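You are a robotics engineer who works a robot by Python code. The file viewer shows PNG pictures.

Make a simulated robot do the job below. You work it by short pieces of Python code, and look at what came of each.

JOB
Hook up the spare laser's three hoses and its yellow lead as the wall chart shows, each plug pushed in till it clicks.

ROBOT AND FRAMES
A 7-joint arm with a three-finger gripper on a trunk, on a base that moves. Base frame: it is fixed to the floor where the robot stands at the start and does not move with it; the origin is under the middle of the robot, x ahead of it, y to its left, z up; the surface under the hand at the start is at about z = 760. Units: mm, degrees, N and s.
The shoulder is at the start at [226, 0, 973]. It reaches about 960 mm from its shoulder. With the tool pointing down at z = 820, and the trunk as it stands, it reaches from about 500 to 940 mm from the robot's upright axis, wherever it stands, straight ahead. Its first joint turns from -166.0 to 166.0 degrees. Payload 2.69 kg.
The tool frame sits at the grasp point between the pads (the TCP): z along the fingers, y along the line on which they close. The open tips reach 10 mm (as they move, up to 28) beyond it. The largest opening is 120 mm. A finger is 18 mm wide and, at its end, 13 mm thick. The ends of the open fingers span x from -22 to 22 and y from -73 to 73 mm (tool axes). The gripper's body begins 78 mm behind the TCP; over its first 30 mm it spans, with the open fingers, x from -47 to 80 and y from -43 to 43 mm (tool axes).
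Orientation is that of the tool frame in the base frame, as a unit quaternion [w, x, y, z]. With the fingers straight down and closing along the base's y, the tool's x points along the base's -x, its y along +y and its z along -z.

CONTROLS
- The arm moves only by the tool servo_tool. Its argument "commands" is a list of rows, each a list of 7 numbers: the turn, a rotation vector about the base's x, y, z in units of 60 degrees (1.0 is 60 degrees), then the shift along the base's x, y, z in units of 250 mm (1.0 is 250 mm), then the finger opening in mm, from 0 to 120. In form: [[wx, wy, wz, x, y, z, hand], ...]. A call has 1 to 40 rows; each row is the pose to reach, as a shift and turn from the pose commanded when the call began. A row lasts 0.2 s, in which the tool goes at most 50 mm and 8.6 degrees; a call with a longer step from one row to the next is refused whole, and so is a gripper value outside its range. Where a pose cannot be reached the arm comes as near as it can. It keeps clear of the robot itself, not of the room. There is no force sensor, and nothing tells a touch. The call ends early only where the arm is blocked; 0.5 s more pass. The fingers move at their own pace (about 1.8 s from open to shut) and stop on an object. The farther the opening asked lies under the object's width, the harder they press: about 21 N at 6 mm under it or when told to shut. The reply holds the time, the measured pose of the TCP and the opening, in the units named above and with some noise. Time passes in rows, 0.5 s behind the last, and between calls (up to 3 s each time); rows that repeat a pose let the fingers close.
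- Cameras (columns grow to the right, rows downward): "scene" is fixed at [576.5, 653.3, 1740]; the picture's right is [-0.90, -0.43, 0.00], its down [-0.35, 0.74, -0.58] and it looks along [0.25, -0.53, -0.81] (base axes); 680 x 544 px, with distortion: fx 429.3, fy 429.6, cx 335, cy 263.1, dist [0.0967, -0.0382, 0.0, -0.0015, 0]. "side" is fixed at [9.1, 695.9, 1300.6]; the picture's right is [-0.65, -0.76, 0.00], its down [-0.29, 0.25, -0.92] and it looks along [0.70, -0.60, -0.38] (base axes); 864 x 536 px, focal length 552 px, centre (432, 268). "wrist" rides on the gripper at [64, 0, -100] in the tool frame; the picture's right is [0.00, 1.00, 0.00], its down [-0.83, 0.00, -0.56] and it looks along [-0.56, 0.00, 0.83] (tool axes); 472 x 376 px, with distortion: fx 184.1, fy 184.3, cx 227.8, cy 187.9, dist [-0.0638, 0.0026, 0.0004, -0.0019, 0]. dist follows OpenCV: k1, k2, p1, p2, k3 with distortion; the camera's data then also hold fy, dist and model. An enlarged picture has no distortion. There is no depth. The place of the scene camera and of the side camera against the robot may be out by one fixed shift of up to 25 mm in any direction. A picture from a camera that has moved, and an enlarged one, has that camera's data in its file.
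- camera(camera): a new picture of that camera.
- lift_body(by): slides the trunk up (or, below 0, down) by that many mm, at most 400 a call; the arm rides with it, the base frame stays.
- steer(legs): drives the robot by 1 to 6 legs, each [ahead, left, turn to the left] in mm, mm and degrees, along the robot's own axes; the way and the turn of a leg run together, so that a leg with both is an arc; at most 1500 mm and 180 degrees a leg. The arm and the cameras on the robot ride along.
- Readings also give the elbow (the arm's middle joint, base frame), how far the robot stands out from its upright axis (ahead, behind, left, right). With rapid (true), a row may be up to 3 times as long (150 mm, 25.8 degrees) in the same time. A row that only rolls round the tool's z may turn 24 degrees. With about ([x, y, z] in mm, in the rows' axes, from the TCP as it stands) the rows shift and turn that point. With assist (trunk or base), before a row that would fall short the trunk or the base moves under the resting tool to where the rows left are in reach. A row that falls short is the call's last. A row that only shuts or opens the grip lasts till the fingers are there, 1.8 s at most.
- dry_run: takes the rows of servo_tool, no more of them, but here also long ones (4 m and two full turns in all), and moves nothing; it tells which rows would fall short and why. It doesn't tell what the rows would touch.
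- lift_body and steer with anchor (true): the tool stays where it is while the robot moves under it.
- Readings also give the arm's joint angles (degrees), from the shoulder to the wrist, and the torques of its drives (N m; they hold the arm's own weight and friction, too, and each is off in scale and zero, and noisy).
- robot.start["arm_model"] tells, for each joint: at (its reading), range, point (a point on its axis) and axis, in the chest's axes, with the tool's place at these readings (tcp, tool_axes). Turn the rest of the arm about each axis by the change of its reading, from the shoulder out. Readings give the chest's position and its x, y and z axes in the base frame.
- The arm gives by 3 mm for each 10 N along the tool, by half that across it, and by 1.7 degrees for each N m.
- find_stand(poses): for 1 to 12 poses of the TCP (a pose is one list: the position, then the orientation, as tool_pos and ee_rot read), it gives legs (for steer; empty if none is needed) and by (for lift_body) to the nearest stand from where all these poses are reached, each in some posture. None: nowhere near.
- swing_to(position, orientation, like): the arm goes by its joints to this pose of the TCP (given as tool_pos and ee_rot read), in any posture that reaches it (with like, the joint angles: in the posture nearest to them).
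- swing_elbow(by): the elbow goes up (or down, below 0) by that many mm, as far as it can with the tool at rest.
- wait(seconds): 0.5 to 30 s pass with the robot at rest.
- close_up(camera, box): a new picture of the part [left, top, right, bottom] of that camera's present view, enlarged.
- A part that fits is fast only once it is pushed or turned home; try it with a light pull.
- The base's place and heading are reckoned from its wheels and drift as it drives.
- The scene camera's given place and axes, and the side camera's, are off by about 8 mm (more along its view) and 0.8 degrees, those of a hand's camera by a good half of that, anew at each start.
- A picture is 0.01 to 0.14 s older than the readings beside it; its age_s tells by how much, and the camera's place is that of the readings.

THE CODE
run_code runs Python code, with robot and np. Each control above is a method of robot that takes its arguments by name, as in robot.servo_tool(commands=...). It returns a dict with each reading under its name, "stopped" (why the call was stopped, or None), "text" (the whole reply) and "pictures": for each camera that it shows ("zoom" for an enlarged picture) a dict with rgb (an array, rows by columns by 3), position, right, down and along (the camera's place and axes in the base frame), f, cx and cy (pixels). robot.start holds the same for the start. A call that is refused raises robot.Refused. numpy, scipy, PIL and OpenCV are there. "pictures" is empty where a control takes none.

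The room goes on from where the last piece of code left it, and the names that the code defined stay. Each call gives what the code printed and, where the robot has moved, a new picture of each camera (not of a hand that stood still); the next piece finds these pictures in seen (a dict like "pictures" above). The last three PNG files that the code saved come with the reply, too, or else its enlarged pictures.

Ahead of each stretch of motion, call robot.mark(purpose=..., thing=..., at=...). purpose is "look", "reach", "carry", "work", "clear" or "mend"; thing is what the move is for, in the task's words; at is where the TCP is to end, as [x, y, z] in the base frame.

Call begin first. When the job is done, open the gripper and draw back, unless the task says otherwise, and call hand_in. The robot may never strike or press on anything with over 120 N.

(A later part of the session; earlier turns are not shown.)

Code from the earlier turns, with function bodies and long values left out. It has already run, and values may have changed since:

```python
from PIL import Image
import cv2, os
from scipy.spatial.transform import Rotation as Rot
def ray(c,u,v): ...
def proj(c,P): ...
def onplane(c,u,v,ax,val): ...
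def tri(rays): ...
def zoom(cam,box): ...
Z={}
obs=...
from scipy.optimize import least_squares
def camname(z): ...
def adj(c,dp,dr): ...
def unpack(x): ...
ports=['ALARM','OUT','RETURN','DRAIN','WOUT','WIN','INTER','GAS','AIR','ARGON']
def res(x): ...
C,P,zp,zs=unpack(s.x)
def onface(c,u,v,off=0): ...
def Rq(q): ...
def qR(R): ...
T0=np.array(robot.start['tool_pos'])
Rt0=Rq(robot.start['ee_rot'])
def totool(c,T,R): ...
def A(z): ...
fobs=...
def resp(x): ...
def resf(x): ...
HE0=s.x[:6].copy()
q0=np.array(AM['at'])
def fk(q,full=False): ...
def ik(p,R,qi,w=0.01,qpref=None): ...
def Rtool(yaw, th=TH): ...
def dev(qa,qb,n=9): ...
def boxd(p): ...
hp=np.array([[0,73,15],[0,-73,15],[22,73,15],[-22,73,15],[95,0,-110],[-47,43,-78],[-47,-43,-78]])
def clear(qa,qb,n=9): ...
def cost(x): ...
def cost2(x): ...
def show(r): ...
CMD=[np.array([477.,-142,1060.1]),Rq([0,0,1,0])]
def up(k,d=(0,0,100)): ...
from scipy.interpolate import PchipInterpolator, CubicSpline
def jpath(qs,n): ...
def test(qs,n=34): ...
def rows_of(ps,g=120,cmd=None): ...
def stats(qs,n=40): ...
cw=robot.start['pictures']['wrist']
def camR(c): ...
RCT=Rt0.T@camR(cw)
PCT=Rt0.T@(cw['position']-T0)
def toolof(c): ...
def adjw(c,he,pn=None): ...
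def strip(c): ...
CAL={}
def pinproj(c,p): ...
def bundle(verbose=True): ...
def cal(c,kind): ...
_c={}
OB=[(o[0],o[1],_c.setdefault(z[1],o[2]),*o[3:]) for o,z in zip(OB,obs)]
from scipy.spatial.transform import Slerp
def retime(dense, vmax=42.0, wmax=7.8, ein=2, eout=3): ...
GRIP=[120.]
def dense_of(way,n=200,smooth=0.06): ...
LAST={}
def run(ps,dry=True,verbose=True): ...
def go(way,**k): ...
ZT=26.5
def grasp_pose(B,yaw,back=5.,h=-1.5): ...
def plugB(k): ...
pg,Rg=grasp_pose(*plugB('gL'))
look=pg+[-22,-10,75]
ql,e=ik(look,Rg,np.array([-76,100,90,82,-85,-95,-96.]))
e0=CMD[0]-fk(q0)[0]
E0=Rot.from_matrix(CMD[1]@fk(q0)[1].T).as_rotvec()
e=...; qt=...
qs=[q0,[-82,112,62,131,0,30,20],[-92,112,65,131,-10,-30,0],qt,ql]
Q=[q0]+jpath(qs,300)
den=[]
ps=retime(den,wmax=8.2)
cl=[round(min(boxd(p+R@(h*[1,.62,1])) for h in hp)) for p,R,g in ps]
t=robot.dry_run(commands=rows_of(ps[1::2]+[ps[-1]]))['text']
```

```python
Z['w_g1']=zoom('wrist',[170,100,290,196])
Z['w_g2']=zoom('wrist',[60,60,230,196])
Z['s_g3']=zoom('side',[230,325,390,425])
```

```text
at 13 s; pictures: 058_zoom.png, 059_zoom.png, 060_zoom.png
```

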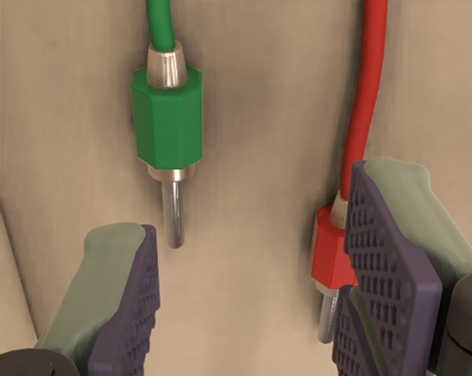

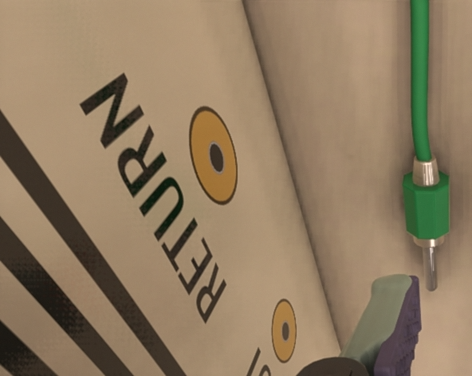

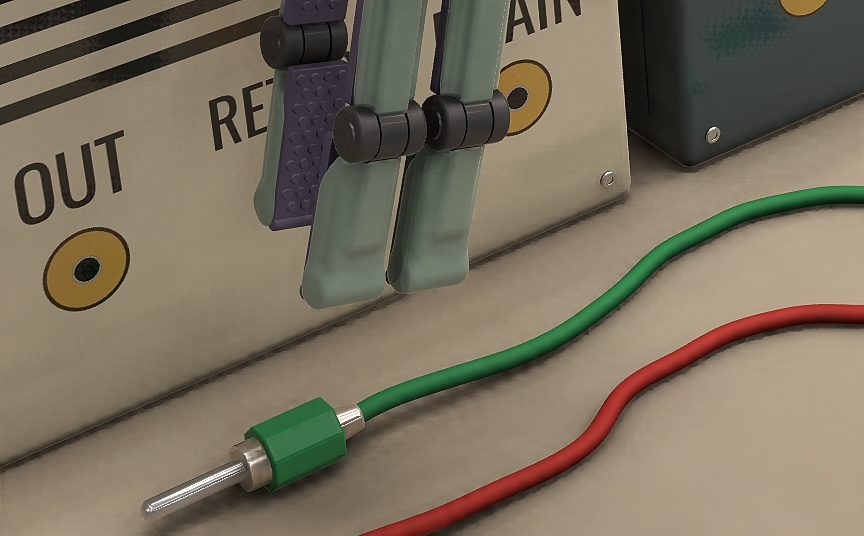

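```python
Z['w_g4']=zoom('wrist',[315,95,425,183])
Z['sc_g5']=zoom('scene',[280,340,400,450])
Z['w_g6']=zoom('wrist',[180,105,250,170])
```

```text
at 13 s; pictures: 061_zoom.png, 062_zoom.png, 063_zoom.png
```

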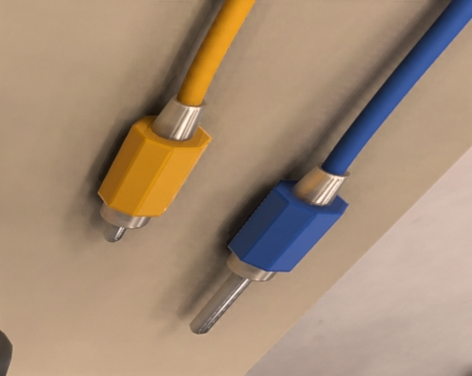

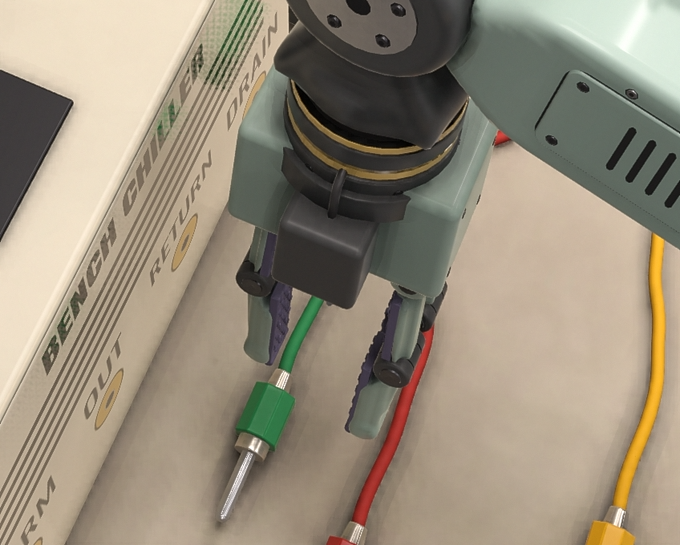

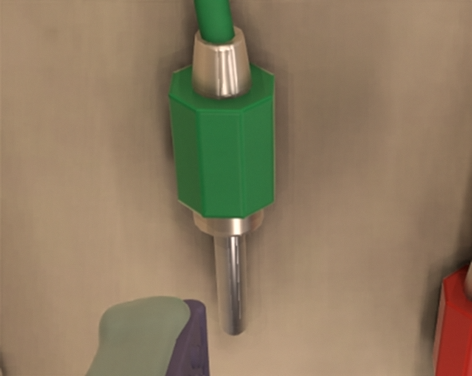

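```python
Z['s_h']=zoom('side',[190,215,430,365])
r=LAST['r'];T1=np.array(r['tool_pos']);R1=toolof(seen['wrist'])[1]
def overlay(c,kind,pts3,name,lines=()):
    im=np.ascontiguousarray(c['rgb']).copy();cc=cal(c,kind)
    for a,b,col in lines:
        u=proj(cc,[a,b]);cv2.line(im,tuple((u[0]*16).astype(int).tolist()),tuple((u[1]*16).astype(int).tolist()),col,1,cv2.LINE_AA,4)
    for p in pts3:
        u=proj(cc,p)[0];cv2.circle(im,tuple((u*16).astype(int).tolist()),24,(255,0,255),-1,cv2.LINE_AA,4)
    Image.fromarray(im).save(name)
def boxlines(T,R,lo,hi,col):
    import itertools
    V=[np.array(v) for v in itertools.product(*zip(lo,hi))]
    return [(T+R@a,T+R@b,col) for i,a in enumerate(V) for b in V[:i] if (a!=b).sum()==1]
L=boxlines(T1,R1,(-47,-43,-108),(47,43,-78),(255,255,0))+boxlines(T1,R1,(-22,18,-20),(22,31,28),(0,255,255))+boxlines(T1,R1,(-9,-31,-20),(9,-18,28),(0,255,255))
overlay(Z['s_h'],'side',[],'o1.png',L);overlay(Z['sc_g5'],'scene',[],'o2.png',L);overlay(Z['s_g3'],'side',[],'o3.png',L)
```

```text
at 13 s; pictures: o1.png, o2.png, o3.png
```

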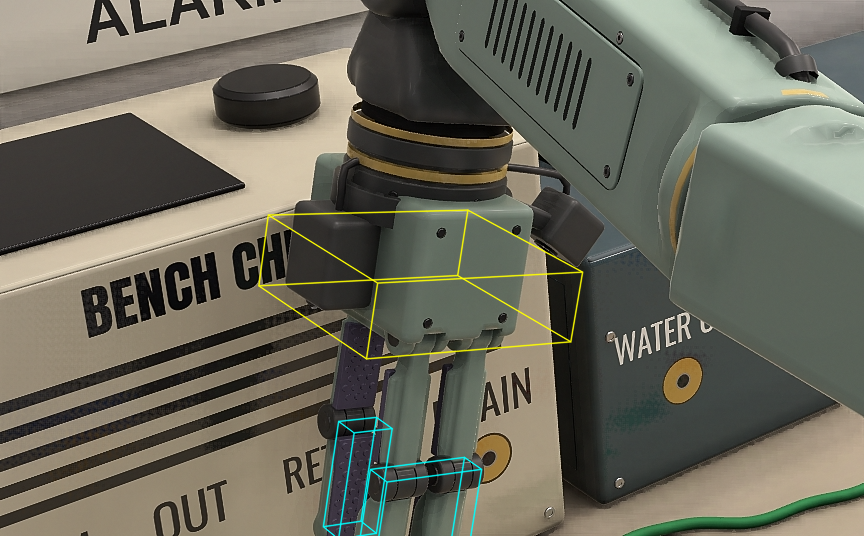

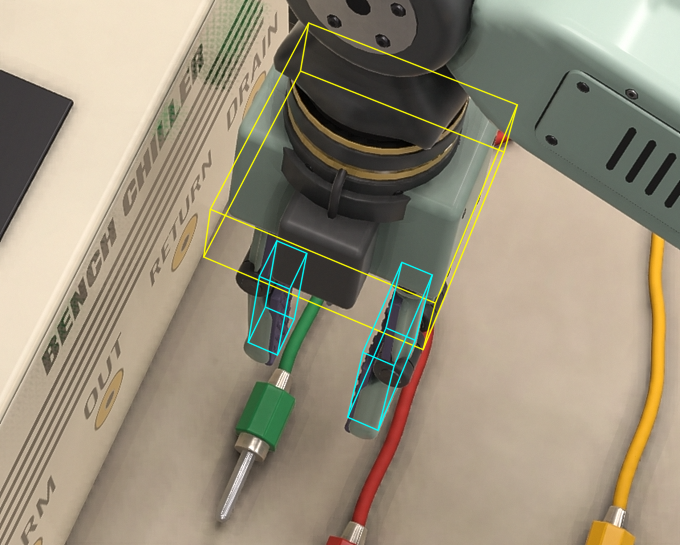

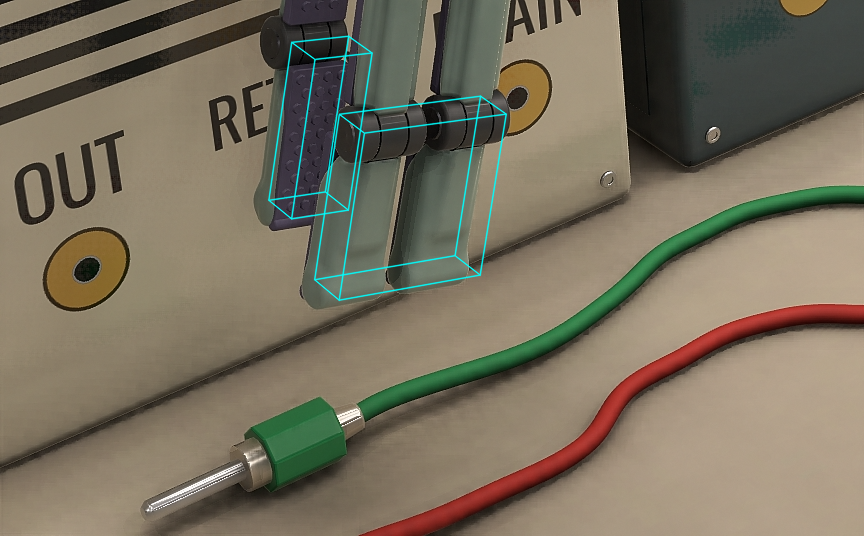

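```python
_c={}
def addobs(lst,pid,sg=None):
    for n,z,u,v in lst:
        OB.append((n,camname(z),_c.setdefault(z,strip(Z[z])),u,v,sg or (1.0 if n in ports else 3.0),pid))
addobs([('RETURN','w_g2',217,158.5),('OUT','w_g2',285.5,330.5),('gLt','w_g6',232,324),('gLj','w_g6',219,36),
('yLt','w_g4',113,234),('yLj','w_g4',191,101),('bLt','w_g4',201,325),('bLj','w_g4',335,171),('rLt','w_g1',326,336),('RETURN','sc_g5',185,244),('OUT','sc_g5',110,398)],1)
bundle()
for n in sorted(P):print(n,P[n].round(1))
ct=totool(cal(Z['w_g1'],'wrist'),*toolof(Z['w_g1']))
print(onplane(ct,155.5,226,1,-18.2),onplane(ct,352,163,1,18.2),onplane(ct,155.5,226,0,9),onplane(ct,352,163,0,22))
T1,R1=toolof(seen['wrist'])
L=boxlines(T1,R1,(-22,18.2,-20),(22,31,28),(0,255,255))+boxlines(T1,R1,(-9,-31,-20),(9,-18.2,28),(0,255,255))
overlay(Z['w_g1'],'wrist',[],'o1.png',L);overlay(Z['sc_g5'],'scene',[],'o2.png',L);overlay(Z['s_g3'],'side',[],'o3.png',L)
```

```text
cost 12.800448353285454 {'side': (array([ 22.53, -10.09,  -5.06]), array([ 0.23, -0.04,  0.08])), 'scene': (array([ 14.68, -12.02,  -0.48]), array([-0.28,  0.24,  0.02])), 'he': array([ 0.45, -5.07,  2.68,  0.56, -0.14, -0.05]), 'zp': np.float64(768.1197102693524), 'zs': np.float64(813.313655230917)}
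[]
AIR [ 794.7 -228.8  813.4]
ALARM [772.9 509.8 813.3]
ARGON [ 797.4 -313.1  813.3]
DRAIN [779.4 293.  813.3]
GAS [ 791.6 -106.7  813.3]
INTER [788.7 -12.4 813.3]
OUT [775.3 437.4 813.3]
RETURN [777.3 365.3 813.3]
WIN [785.9  82.  813.3]
WOUT [783.1 176.4 813.3]
bLj [512.4 392.2 768.4]
bLt [510.1 458.  767.9]
bRj [ 529.5 -255.5  768.2]
bRt [ 531.3 -319.1  768.1]
gLj [720.4 383.8 768.7]
gLt [718.4 449.1 768. ]
gRj [ 738.5 -264.1  767.9]
gRt [ 740.2 -327.4  768.1]
rLj [664.6 427.9 768.1]
rLt [662. 493. 768.]
rRj [ 686.  -220.   767.8]
rRt [ 687.7 -283.9  768.2]
yLj [567.4 374.4 768.5]
yLt [564.2 419.1 767.8]
yRj [ 609.8 -272.5  767.8]
yRt [ 612.7 -315.   768.2]
[ 11.09 -18.2   21.63] [19.49 18.2  32.11] [  9.   -18.73  26.24] [22.   16.94 24.94]
at 13 s; pictures: o1.png, o2.png, o3.png
```

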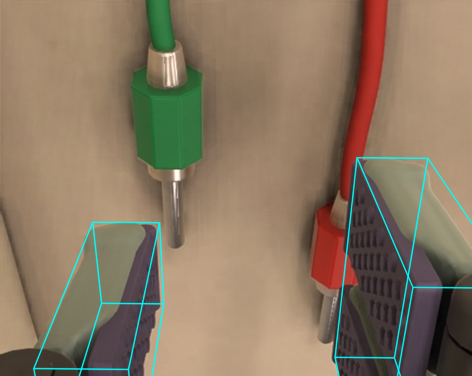

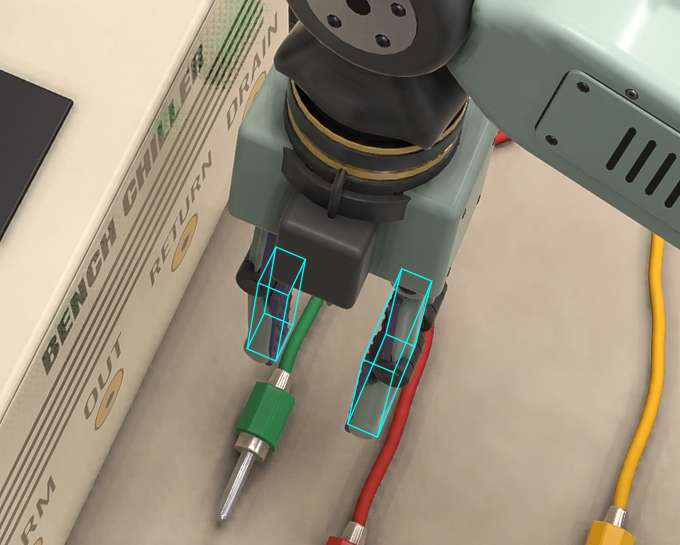

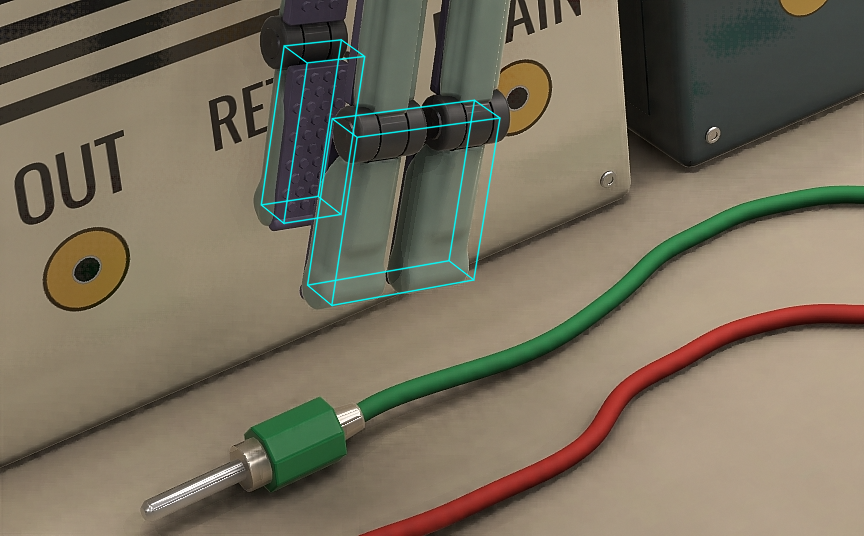

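```python
TP={0:(T0,Rt0),1:(T1,R1)}
FO=[] # (kind, camera, u, v, sigma, pose id, tool xy, key of tip z)
for z,u,v,xy in [('s_g3',273,230,(-9,-18.2)),('s_g3',301,295,(-22,18.2)),('s_g3',387,283,(4,18.2)),('sc_g5',272,366,(-9,-18.2)),('sc_g5',346,430,(-22,18.2)),('w_g1',155.5,225,(9,-18.2)),('w_g1',352,162,(22,18.2))]:
    FO.append((camname(z),_c.setdefault(z,strip(Z[z])),u,v,2.0,1,xy,1))
for z,u,v,p in fobs:
    if p[2]==0:FO.append(('wrist',_c.setdefault(z,strip(Z[z])),u,v,1.5,0,p[:2],0))
FO.append(('side',strip(Z['s_grip2']),444,381,3.,0,(-9,-60),0));FO.append(('side',strip(Z['s_grip2']),511,395,3.,0,(9,-60),0))
def bundle(verbose=True):
    nm=sorted({o[0] for o in OB});ids=sorted({o[6] for o in OB if o[1]=='wrist'})
    n0=25+6*len(ids)
    def un(x): return {n:x[n0+3*i:n0+3+3*i] for i,n in enumerate(nm)},{k:x[25+6*i:31+6*i] for i,k in enumerate(ids)}
    def f(x):
        Pp,pn=un(x);r=[];cache={}
        def cam(k,c,pid):
            if id(c) not in cache:
                cache[id(c)]=adjw(c,x[15:21],pn[pid]) if k=='wrist' else adj(c,x[:3]+(x[3:6] if k=='side' else x[9:12]),x[6:9] if k=='side' else x[12:15])
            return cache[id(c)]
        for n,k,c,u,v,sg,pid in OB: r+=list((pinproj(cam(k,c,pid),Pp[n])-[u,v])/sg)
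        for k,c,u,v,sg,pid,xy,tz in FO:
            T,R=TP[pid];pt=T+pn[pid][:3]+Rot.from_rotvec(np.radians(pn[pid][3:])).as_matrix()@R@np.array([*xy,x[23+tz]])
            r+=list((pinproj(cam(k,c,pid),pt)-[u,v])/sg)
        r+=list(x[:3]/14)+list(x[3:6]/5)+list(x[6:9]/.5)+list(x[9:12]/5)+list(x[12:15]/.5)+list(x[15:18]/3)+list(x[18:21]/.35)+[(x[23]-9.7)/.6,(x[24]-27.3)/.6]
        for k in ids:r+=list(pn[k][:3]/.5)+list(pn[k][3:]/.15)
        for n in nm:
            if n in ports:r.append((Pp[n][2]-x[22])/.3)
            elif n[0] in 'gryb' and len(n)==3:r.append((Pp[n][2]-x[21])/1.)
        r.append((x[21]-769)/3)
        return np.array(r)
    x=np.zeros(n0+3*len(nm));x[15:21]=HE0;x[21:25]=769,814,10,27
    for i,n in enumerate(nm):x[n0+3*i:n0+3+3*i]=P[n]
    s=least_squares(f,x);x=s.x;Pp,pn=un(x);P.update(Pp)
    CAL.update(side=(x[:3]+x[3:6],x[6:9]),scene=(x[:3]+x[9:12],x[12:15]),he=x[15:21],zp=x[21],zs=x[22],tips=x[23:25],pn=pn)
    if verbose:
        print('cost',s.cost,CAL)
        rr=s.fun[:2*len(OB)].reshape(-1,2);print([(o[0],o[1],o[6],r.round(1).tolist()) for o,r in zip(OB,rr) if np.abs(r).max()>2])
        print('fingers',s.fun[2*len(OB):2*len(OB)+2*len(FO)].round(1))
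bundle()
for n in sorted(P):print(n,P[n].round(1))
```

```text
cost 26.521784448776803 {'side': (array([ 27.08, -11.09,  -5.3 ]), array([ 0.2 , -0.01, -0.15])), 'scene': (array([ 16.38, -12.88,  -5.89]), array([-0.45,  0.27, -0.19])), 'he': array([ 1.06, -4.1 ,  1.83,  0.58, -0.06,  0.09]), 'zp': np.float64(770.3781502354482), 'zs': np.float64(815.4290166175789), 'pn': {0: array([ 0.12,  0.07, -0.04, -0.03, -0.06, -0.02]), 1: array([-0.15, -0.06,  0.  , -0.03, -0.05, -0.04])}, 'tips': array([ 8.92, 28.03])}
[]
fingers [ 1.3  0.6 -0.6 -0.5 -0.9 -2.1  0.1  0.2 -0.8 -0.2  0.3 -0.1 -0.2 -1.
  0.6  0.5  0.4  0.1 -0.  -0.3 -0.6  0.3  0.5 -0.2 -0.7 -0.1 -0.5 -0.1
  1.1  0.2]
AIR [ 791.6 -228.5  815.5]
ALARM [772.3 506.6 815.4]
ARGON [ 793.9 -312.4  815.4]
DRAIN [778.1 290.9 815.4]
GAS [ 789.  -107.1  815.4]
INTER [786.4 -13.2 815.4]
OUT [774.2 434.6 815.4]
RETURN [775.9 363.1 815.5]
WIN [783.9  80.8 815.3]
WOUT [781.3 174.9 815.4]
bLj [513.2 390.6 770.6]
bLt [511.1 455.9 770.1]
bRj [ 527.7 -254.3  770.5]
bRt [ 529.3 -317.7  770.4]
gLj [719.6 381.5 771.1]
gLt [717.9 446.3 770.3]
gRj [ 735.5 -263.5  770.3]
gRt [ 737.  -326.6  770.5]
rLj [664.4 425.5 770.4]
rLt [662.1 490.1 770.2]
rRj [ 683.5 -219.5  770.1]
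rRt [ 685.  -283.1  770.5]
yLj [567.8 372.7 770.7]
yLt [564.8 417.1 770. ]
yRj [ 607.5 -271.5  770.1]
yRt [ 610.3 -313.9  770.5]
at 13 s; pictures: none, as the robot has not moved
```

```python
from scipy.spatial import ConvexHull
HUE={'g':(60,85),'r':(-8,6),'y':(15,26),'b':(103,122)}
def cmask(rgb,col):
    h=cv2.cvtColor(np.ascontiguousarray(rgb),cv2.COLOR_RGB2HSV).astype(int);H=h[...,0];lo,hi=HUE[col]
    m=((H-lo)%180<=(hi-lo))&(h[...,1]>(165 if col=='y' else 130 if col=='r' else 100))&(h[...,2]>25)
    return m.astype(np.uint8)
PW,PL=18.0,22.0
def plugR(yaw,pitch=0,roll=0): return Rot.from_euler('ZYX',[yaw,-pitch,roll],degrees=True).as_matrix()
def octv(B,R,W=None,L=None):
    W=W or PW;L=L or PL;a=np.radians(22.5+45*np.arange(8));rr=W/2/np.cos(np.pi/8)
    return np.array([B+R@np.array([s*L/2,rr*np.cos(t),rr*np.sin(t)]) for s in(-1,1) for t in a])
def pp(c,Pts):
    d=np.atleast_2d(Pts)-c['position'];z=d@c['along']
    return np.stack([c['f']*(d@c['right'])/z+c['cx'],c.get('fy',c['f'])*(d@c['down'])/z+c['cy']],1)
def blob(c,cc,col,B):
    m=cmask(c['rgb'],col);sc=cc['f']/((B-cc['position'])@cc['along'])
    k=max(3,int(7.5*sc)|1);mo=cv2.morphologyEx(cv2.morphologyEx(m,cv2.MORPH_CLOSE,np.ones((3,3),np.uint8)),cv2.MORPH_OPEN,cv2.getStructuringElement(cv2.MORPH_ELLIPSE,(k,k)))
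    n,lab,st,ce=cv2.connectedComponentsWithStats(mo);u=pp(cc,B)[0]
    i=1+np.argmin(np.linalg.norm(ce[1:]-u,axis=1));k2=max(3,int(4*sc)|1)
    mm=m&cv2.dilate((lab==i).astype(np.uint8),np.ones((k2,k2),np.uint8))
    n,lab2,st,_=cv2.connectedComponentsWithStats(mm);mm=(lab2==1+np.argmax(st[1:,4])).astype(np.uint8)
    cs=max(cv2.findContours(mm,cv2.RETR_EXTERNAL,cv2.CHAIN_APPROX_NONE)[0],key=len)[:,0].astype(float)
    hull=cv2.convexHull(cs.astype(np.float32))
    keep=np.array([cv2.pointPolygonTest(hull,tuple(p),True)<1.5 for p in cs])
    return cs[keep],ce[i],sc
def hull_d(cc,V,pts):
    h=ConvexHull(pp(cc,V));return (pts@h.equations[:,:2].T+h.equations[:,2]).max(1)+0.5
def pinpts(B,R,col): return B+R[:,0]*(PL/2+6+(10 if col=='y' else 30))
def draw(c,cc,B,R,col,name,extra=(),pts=None):
    im=np.ascontiguousarray(c['rgb']).copy();sc=2 if im.shape[1]<500 else 1
    im=cv2.resize(im,None,fx=sc,fy=sc,interpolation=cv2.INTER_CUBIC)
    I=lambda u:tuple(np.round(((np.array(u)+.5)*sc-.5)*16).astype(int).tolist())
    def ln(a,b,k):u=pp(cc,[a,b]);cv2.line(im,I(u[0]),I(u[1]),k,1,cv2.LINE_AA,4)
    if B is not None:
        V=octv(B,R);u=pp(cc,V);h=ConvexHull(u).vertices
        for i in range(len(h)):ln(V[h[i]],V[h[i-1]],(255,255,255))
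        t=pinpts(B,R,col)-R[:,0]*3;n=np.cross(R[:,0],t-cc['position']);n/=np.linalg.norm(n)
        for sg in(-3,3):ln(B+R[:,0]*17+n*sg,t+n*sg,(0,255,255))
        cv2.circle(im,I(pp(cc,t)[0]),int(16*3*sc*cc['f']/((t-cc['position'])@cc['along'])),(0,255,255),1,cv2.LINE_AA,4)
    for a,b,k in extra:ln(a,b,k)
    if pts is not None:
        for p in pts:cv2.circle(im,I(p),10,(255,0,255),-1,cv2.LINE_AA,4)
    Image.fromarray(im).save(name)
def fitplug(views,col,B0,yaw0,zsig=0.7,free=False,tips=(),names=None):
    cs=[(c,cal(c,k)) for c,k in views];bl=[blob(c,cc,col,B0) for c,cc in cs]
    def f(x):
        R=plugR(x[3],x[4],x[5]);V=octv(x[:3],R,*(x[6:8] if free else (None,None)));r=[]
        for (c,cc),(pts,ce,sc),(_,k) in zip(cs,bl,views): r+=list(hull_d(cc,V,pts)/sc/np.sqrt(len(pts))*(12 if k=='wrist' else 5))
        for i,u,v in tips: r+=list((pp(cs[i][1],pinpts(x[:3],R,col)-3*R[:,0])[0]-[u,v])/bl[i][2]*3)
        return np.r_[r,(x[2]-CAL['zp'])/zsig,x[4]/.7,x[5]/2,(x[6]-PW)*.1,(x[7]-PL)*.1]
    s=least_squares(f,np.r_[B0,yaw0,0,0,PW,PL]);x=s.x
    for i,(c,cc) in enumerate(cs):draw(c,cc,x[:3],plugR(*x[3:6]),col,f'f{i}.png',pts=bl[i][0][::4])
    return x,s.cost
B0,y0=plugB('gL');print(B0,y0)
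print(fitplug([(Z['w_g6'],'wrist')],'g',B0,y0,free=True,zsig=.1))
print(fitplug([(Z['w_g6'],'wrist'),(Z['s_g3'],'side'),(Z['sc_g5'],'scene')],'g',B0,y0,free=True,zsig=3))
```

```text
[719.06 402.52 771.06] 91.52803330502387
(array([717.64, 403.82, 770.38,  92.37,   0.04,   0.03,  15.  ,  19.75]), np.float64(8.998770991995631))
(array([718.1 , 402.31, 771.95,  90.83,   0.09,   0.39,  16.15,  19.4 ]), np.float64(51.84644906469367))
at 13 s; pictures: f0.png, f1.png, f2.png
```

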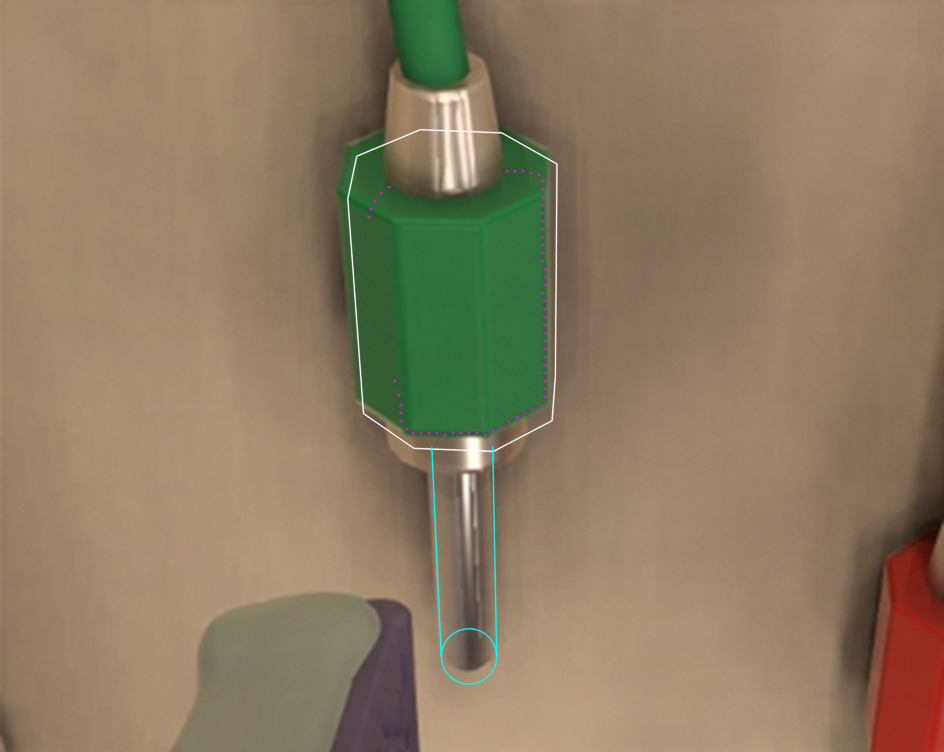

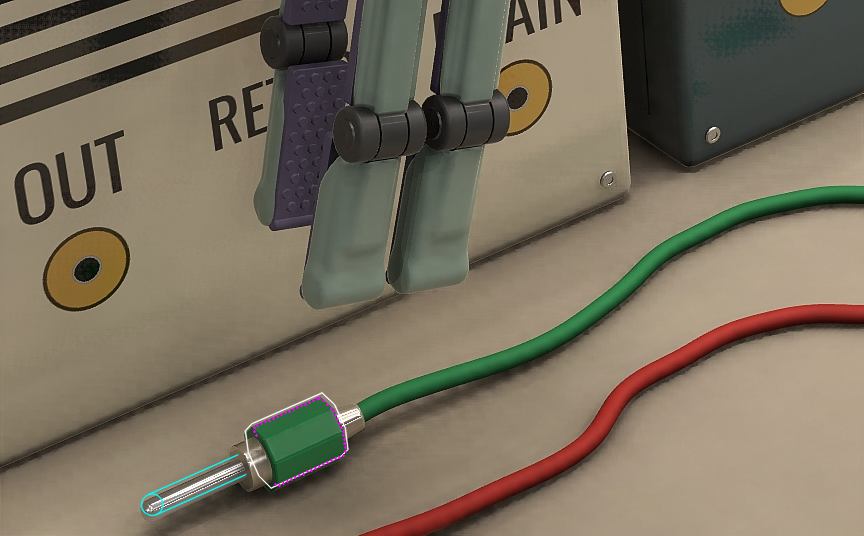

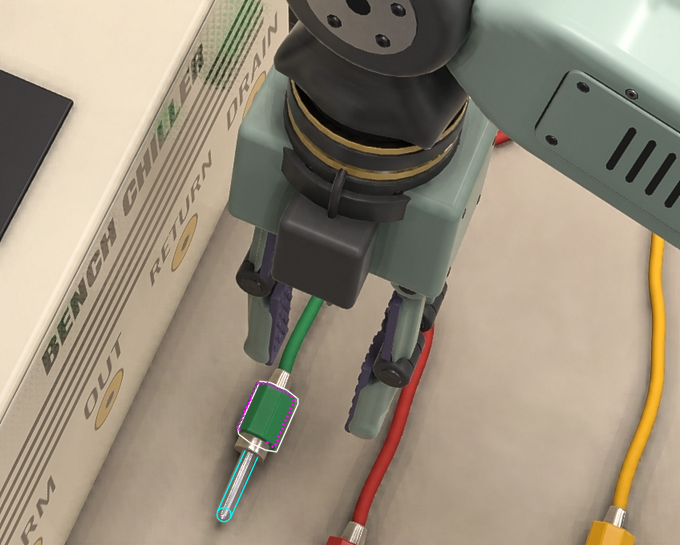

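```python
HUE['g']=(33,92)
def cmask(rgb,col):
    f=cv2.GaussianBlur(np.ascontiguousarray(rgb).astype(np.float32),(0,0),0.7)+3;r,g,b=f[...,0],f[...,1],f[...,2]
    if col=='g': m=(g/r>1.12)&(g/b>1.15)
    if col=='r': m=(r/g>2.0)&(r/b>2.0)
    if col=='b': m=(b/r>1.15)&(b/g>1.2)
    if col=='y': m=(r/b>2.6)&(g/b>1.8)
    return m.astype(np.uint8)
print(fitplug([(Z['w_g6'],'wrist')],'g',B0,y0,free=True,zsig=.1))
print(fitplug([(Z['w_g6'],'wrist'),(Z['s_g3'],'side'),(Z['sc_g5'],'scene')],'g',B0,y0,free=True,zsig=3))
```

```text
(array([718.94, 403.28, 770.38,  92.36,   0.04,  -0.68,  18.3 ,  19.1 ]), np.float64(3.5826322727634903))
(array([718.87, 402.36, 771.23,  92.28,   0.45,  -0.04,  18.17,  19.85]), np.float64(20.73327581885113))
at 13 s; pictures: f0.png, f1.png, f2.png
```

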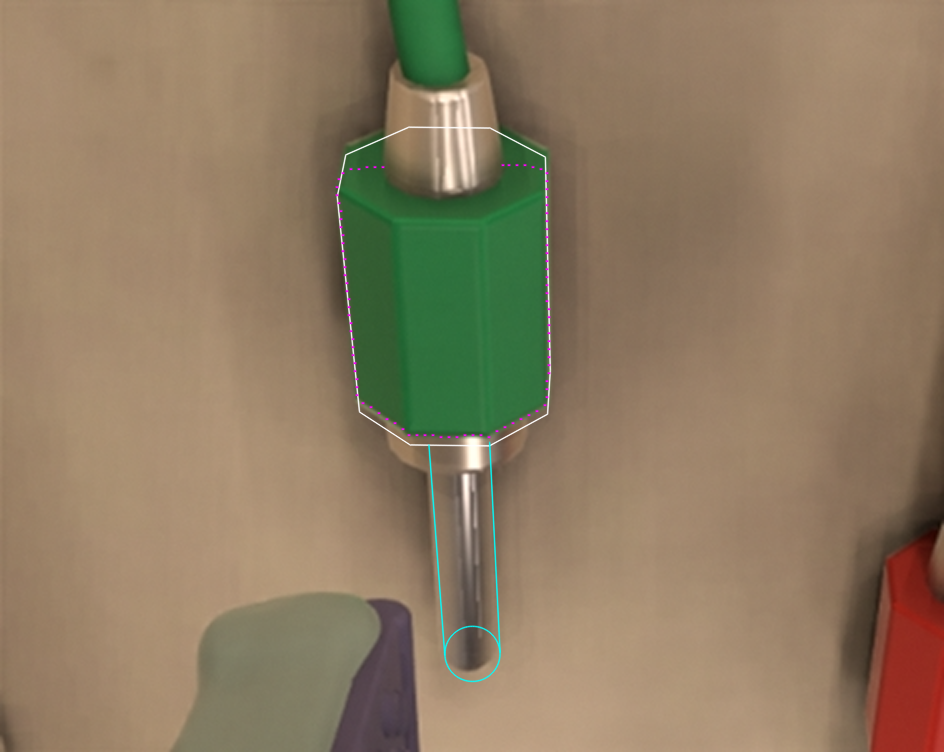

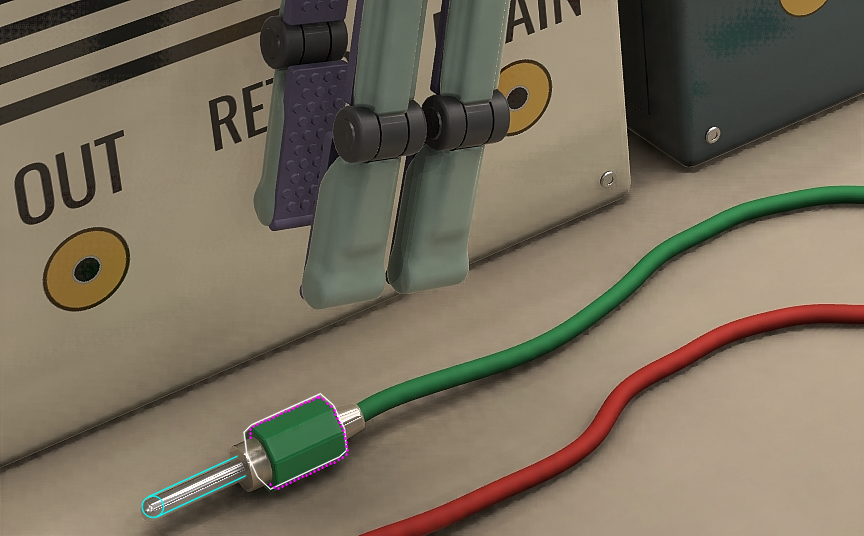

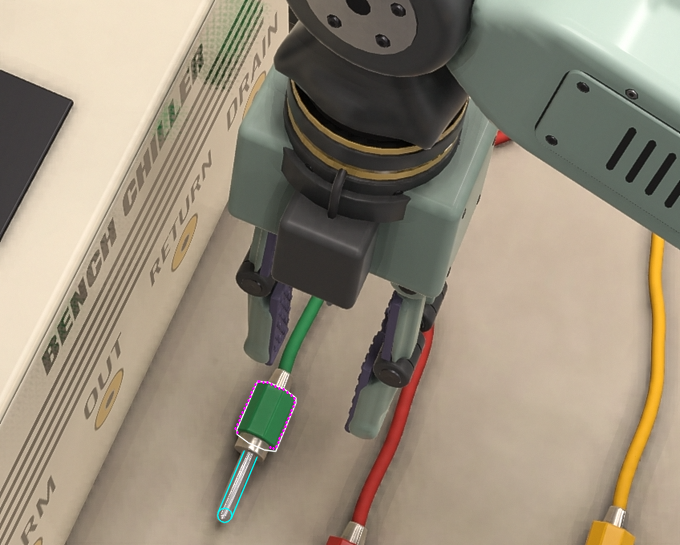

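```python
def blob(c,cc,col,B):
    m=cmask(c['rgb'],col);sc=cc['f']/((B-cc['position'])@cc['along'])
    k=max(3,int(7.5*sc)|1);mo=cv2.morphologyEx(m,cv2.MORPH_OPEN,cv2.getStructuringElement(cv2.MORPH_ELLIPSE,(k,k)))
    n,lab,st,ce=cv2.connectedComponentsWithStats(mo);u=pp(cc,B)[0]
    i=1+np.argmin(np.linalg.norm(ce[1:]-u,axis=1));k2=max(3,int(12*sc)|1)
    mm=m&cv2.dilate((lab==i).astype(np.uint8),np.ones((k2,k2),np.uint8))
    n,lab2,st,_=cv2.connectedComponentsWithStats(mm,connectivity=4);mm=(lab2==1+np.argmax(st[1:,4])).astype(np.uint8)
    cs=max(cv2.findContours(mm,cv2.RETR_EXTERNAL,cv2.CHAIN_APPROX_NONE)[0],key=len)[:,0].astype(float)
    hull=cv2.convexHull(cs.astype(np.float32))
    keep=np.array([cv2.pointPolygonTest(hull,tuple(p),True)<1.2 for p in cs])
    return cs[keep],ce[i],sc
print(fitplug([(Z['w_g6'],'wrist')],'g',B0,y0,free=True,zsig=.1))
x,c_=fitplug([(Z['w_g6'],'wrist'),(Z['s_g3'],'side'),(Z['sc_g5'],'scene')],'g',B0,y0,free=True,zsig=3);print(x,c_)
```

```text
(array([718.94, 401.99, 770.38,  91.82,  -0.02,  -0.02,  18.22,  21.75]), np.float64(0.4729537797620604))
[719.03 402.13 770.18  91.66  -0.02   0.02  18.29  21.73] 3.1597874588262633
at 13 s; pictures: f0.png, f1.png, f2.png
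```

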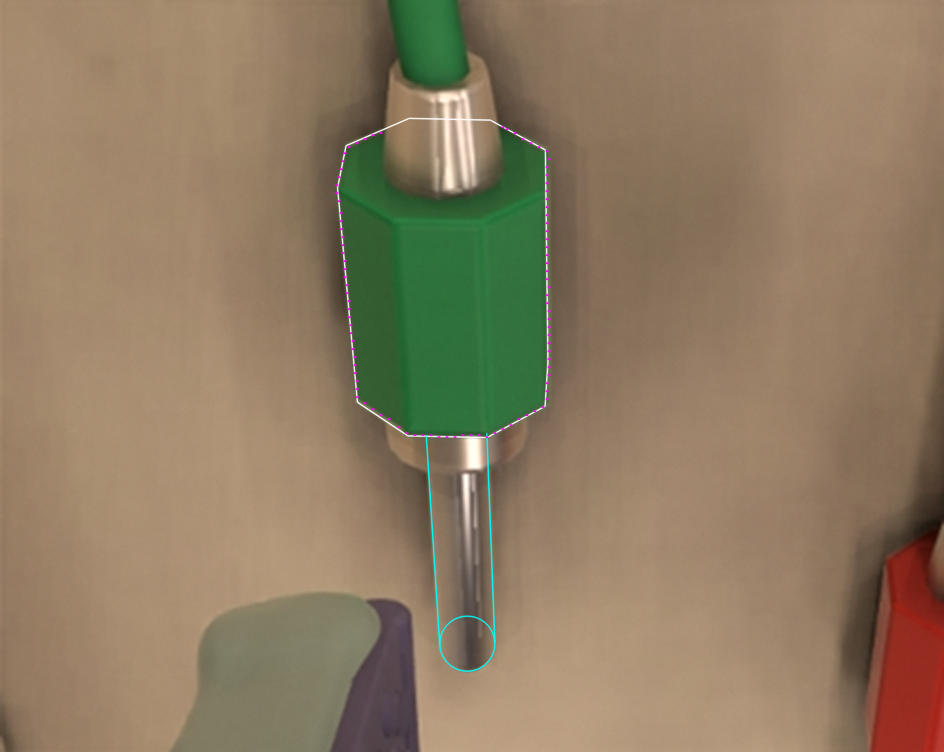

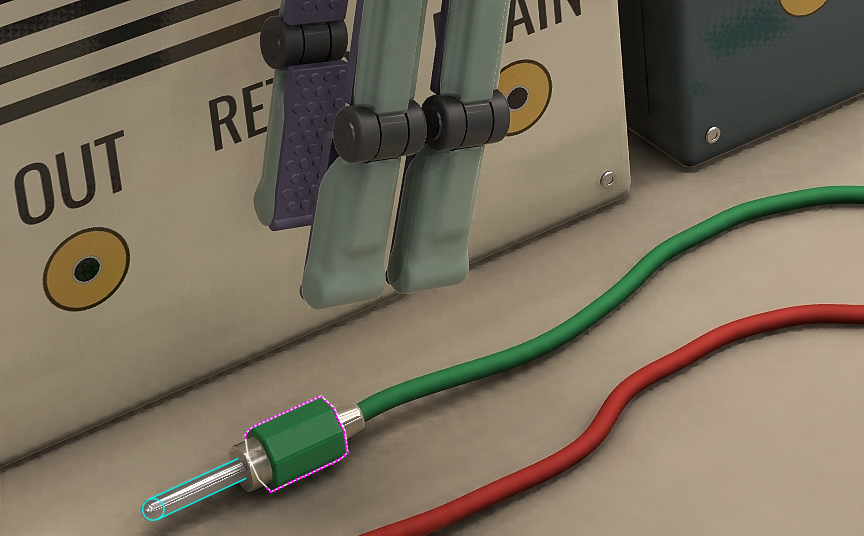

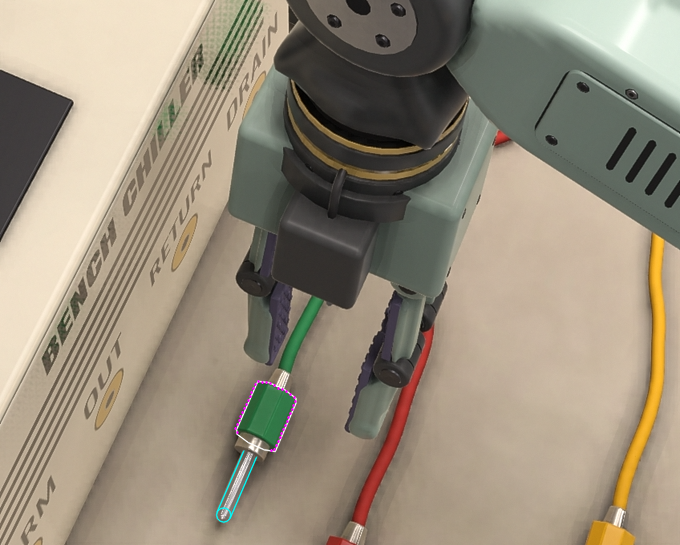

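```python
PW,PL=18.4,21.9;ZT=27.2
Bg=np.array([719.0,402.2,769.7]);pg,Rg=grasp_pose(Bg,91.7,back=5,h=-1.0);print(pg)
r=go([(pg+[-2,-1,32],Rg,34),(pg,Rg,32)],vmax=25)
def wz(box=(178,118,298,214)): return zoom('wrist',list(box))
Z['w_h1']=wz();Z['s_h1']=zoom('side',[230,350,374,439]);Z['sc_h1']=zoom('scene',[275,360,385,450])
for z in('w_h1','s_h1','sc_h1'):draw(Z[z],cal(Z[z],camname(z)),Bg,plugR(91.7),'g',z+'.png')
```

```text
[719.36 390.17 794.97]
None t 14.9 pos [717.8, 390.3, 793.9] rot [-0.089, 0.712, -0.69, -0.095] open 32.5 
 q [-73.8, 95.4, 89.4, 80.1, -80.3, -93.7, -97.5] elbow [360.9, 335.7, 1009.8] chest [125.8, 0.4, 974.6] base [1.4, -1.3, -0.1] 
 tq [-0.1, 20.54, -10.36, -0.47, 0.46, 0.03, 0.01]
 err [-1.6  0.1 -1.1] [-0.05  0.25  0.13]
at 15 s; pictures: scene, wrist, side, w_h1.png, s_h1.png, sc_h1.png
```

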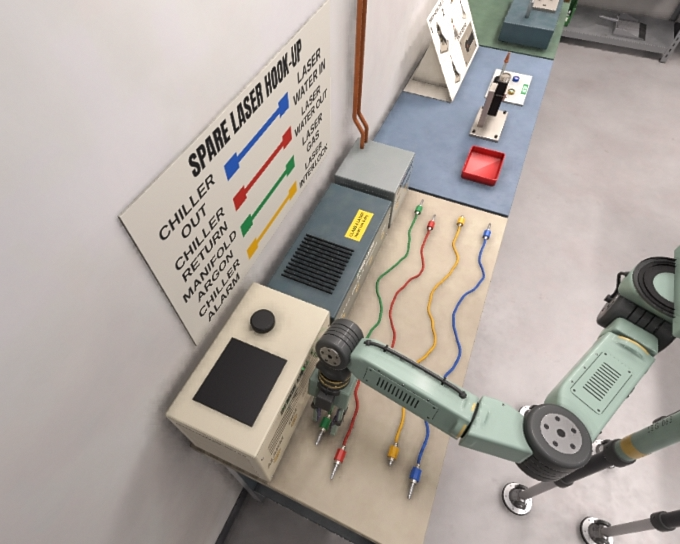

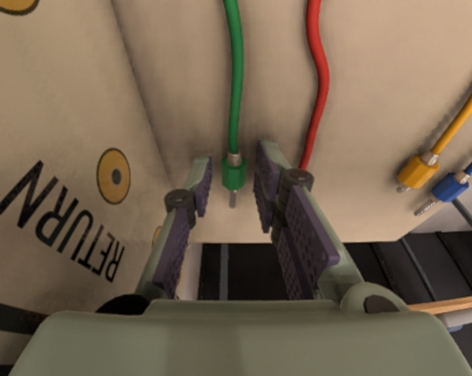

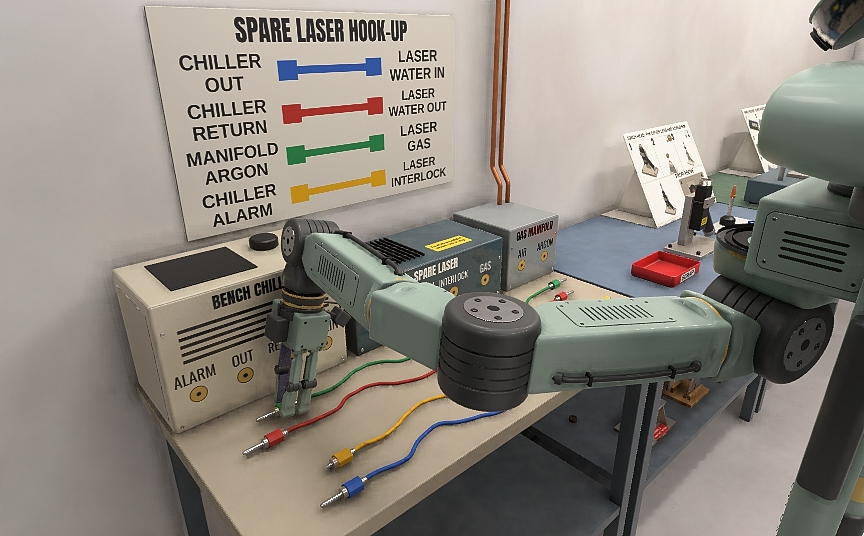

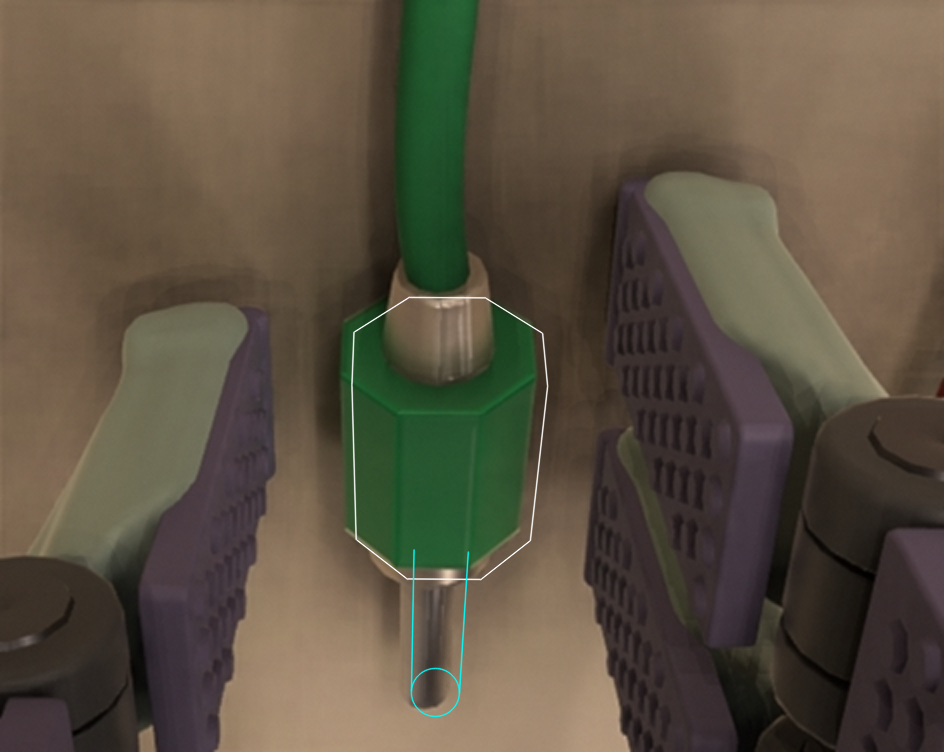

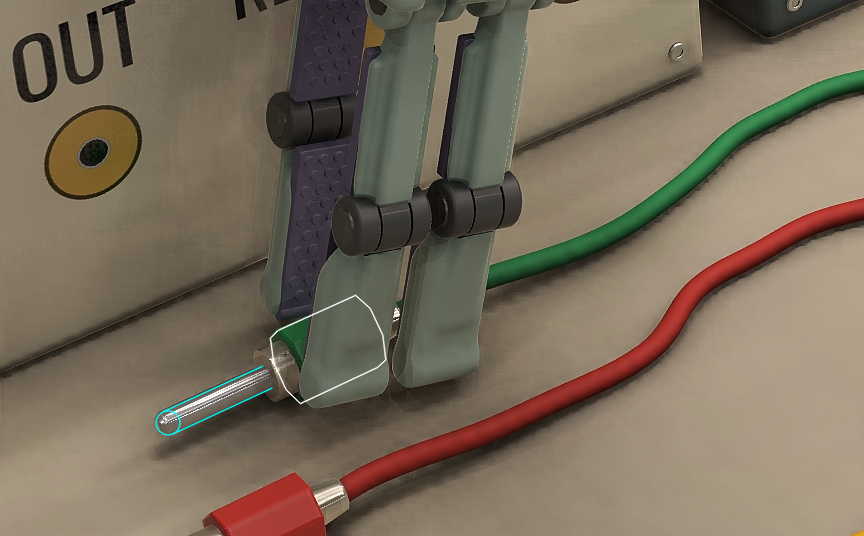

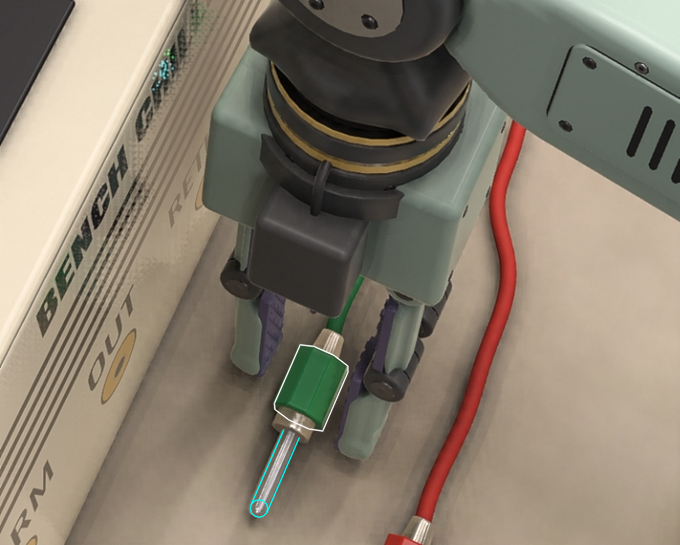

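```python
def inhand(c,x):
    T,R=toolof(c);Bt=R.T@(x[:3]-T);at=R.T@plugR(*x[3:6])[:,0]
    # in hand-level axes: forward, left, up from the tip edge's middle
    M=Rtool(0);b=M@(Bt-[0,0,ZT]);a=M@at
    return b,np.degrees(np.arctan2(a[1],a[0])),np.degrees(np.arcsin(a[2]))
for zs_ in(.1,10):
    x,c_=fitplug([(Z['w_h1'],'wrist')],'g',Bg,91.7,zsig=zs_);print(x,c_,inhand(Z['w_h1'],x))
    x,c_=fitplug([(Z['w_g6'],'wrist')],'g',Bg,91.7,zsig=zs_);print(x,c_)
print(toolof(Z['w_h1'])[0],LAST['r']['tool_pos'],seen['wrist']['position'],Z['w_h1']['position'],LAST['r']['pictures'].keys())
ct=totool(cal(Z['w_h1'],'wrist'),*toolof(Z['w_h1']))
print(onplane(ct,269/2,310/2,0,9),onplane(ct,621/2,180/2,0,22))
T2,R2=toolof(Z['w_h1'])
L=boxlines(T2,R2,(-22,16.2,-20),(22,29,28),(0,255,255))+boxlines(T2,R2,(-9,-29,-20),(9,-16.2,28),(0,255,255))
overlay(Z['w_h1'],'wrist',[],'o1.png',L);overlay(Z['sc_h1'],'scene',[],'o2.png',L);overlay(Z['s_h1'],'side',[],'o3.png',L)
```

```text
[720.25 400.24 770.34  91.57  -0.43   0.06  18.4   21.9 ] 6.575578729911037 (array([ 3.41, -0.09,  1.3 ]), np.float64(-0.10917959317534252), np.float64(-0.5126905257845507))
[718.94 401.96 770.37  91.63  -0.02  -0.79  18.4   21.9 ] 1.0644359928680482
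[720.11 402.18 768.37  91.61  -0.13   0.17  18.4   21.9 ] 3.0314220352112407 (array([ 5.35, -0.02, -0.67]), np.float64(-0.0727863898913784), np.float64(-0.21433976001905272))
[719.06 402.89 768.89  91.8   -0.02  -0.12  18.4   21.9 ] 0.4912126588458793
[720.47 389.75 795.3 ] [717.8, 390.3, 793.9] [722.6 301.6 875. ] [722.6 301.6 875. ] dict_keys([])
[  9.   -16.08  27.4 ] [22.   16.35 27.19]
at 15 s; pictures: o1.png, o2.png, o3.png
```

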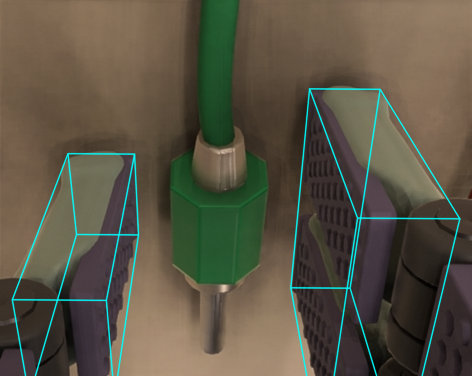

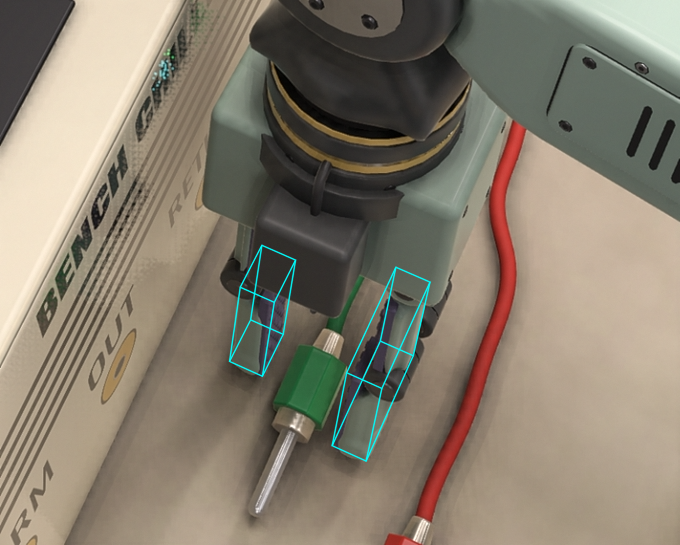

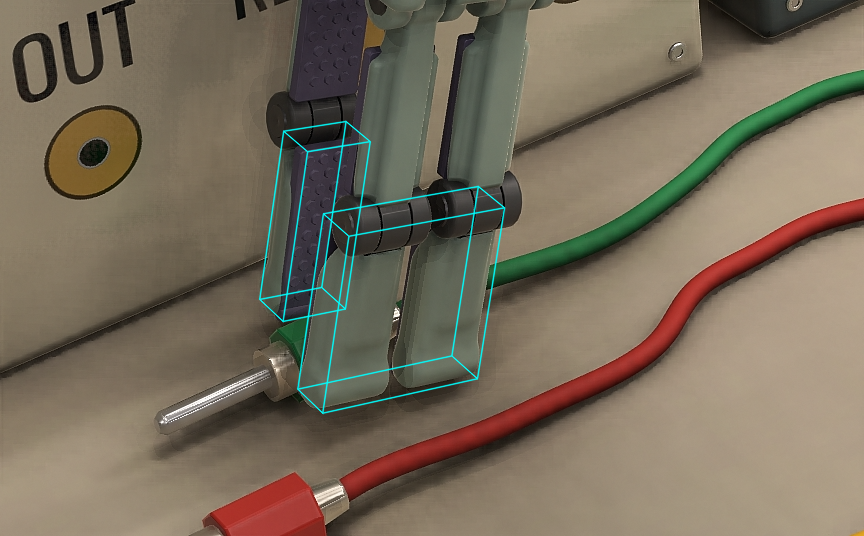

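```python
pg2=pg+[0,0,-0.8]
r=run([(pg2,Rg,24),(pg2,Rg,6)])
Z['w_h2']=wz((190,130,280,202));Z['w_h2']=wz((185,135,285,215));Z['s_h2']=zoom('side',[230,350,374,439]);Z['sc_h2']=zoom('scene',[275,360,385,450])
for z in('w_h2','s_h2','sc_h2'):draw(Z[z],cal(Z[z],camname(z)),None if z[0]=='w' else Bg,plugR(91.7),'g',z+'.png')
```

```text
None t 15.8 pos [718.8, 391.2, 793.6] rot [-0.09, 0.713, -0.689, -0.095] open 18.6 
 q [-73.9, 95.3, 89.4, 80.2, -80.2, -93.6, -97.5] elbow [360.4, 333.4, 1007.6] chest [125.8, 0.4, 974.6] base [1.4, -1.3, -0.1] 
 tq [0.51, 21.34, -10.36, -1.19, 0.38, 0.01, 0.07]
 err [-0.6  1.  -0.6] [0.03 0.15 0.28]
at 16 s; pictures: scene, wrist, side, w_h2.png, s_h2.png, sc_h2.png
```

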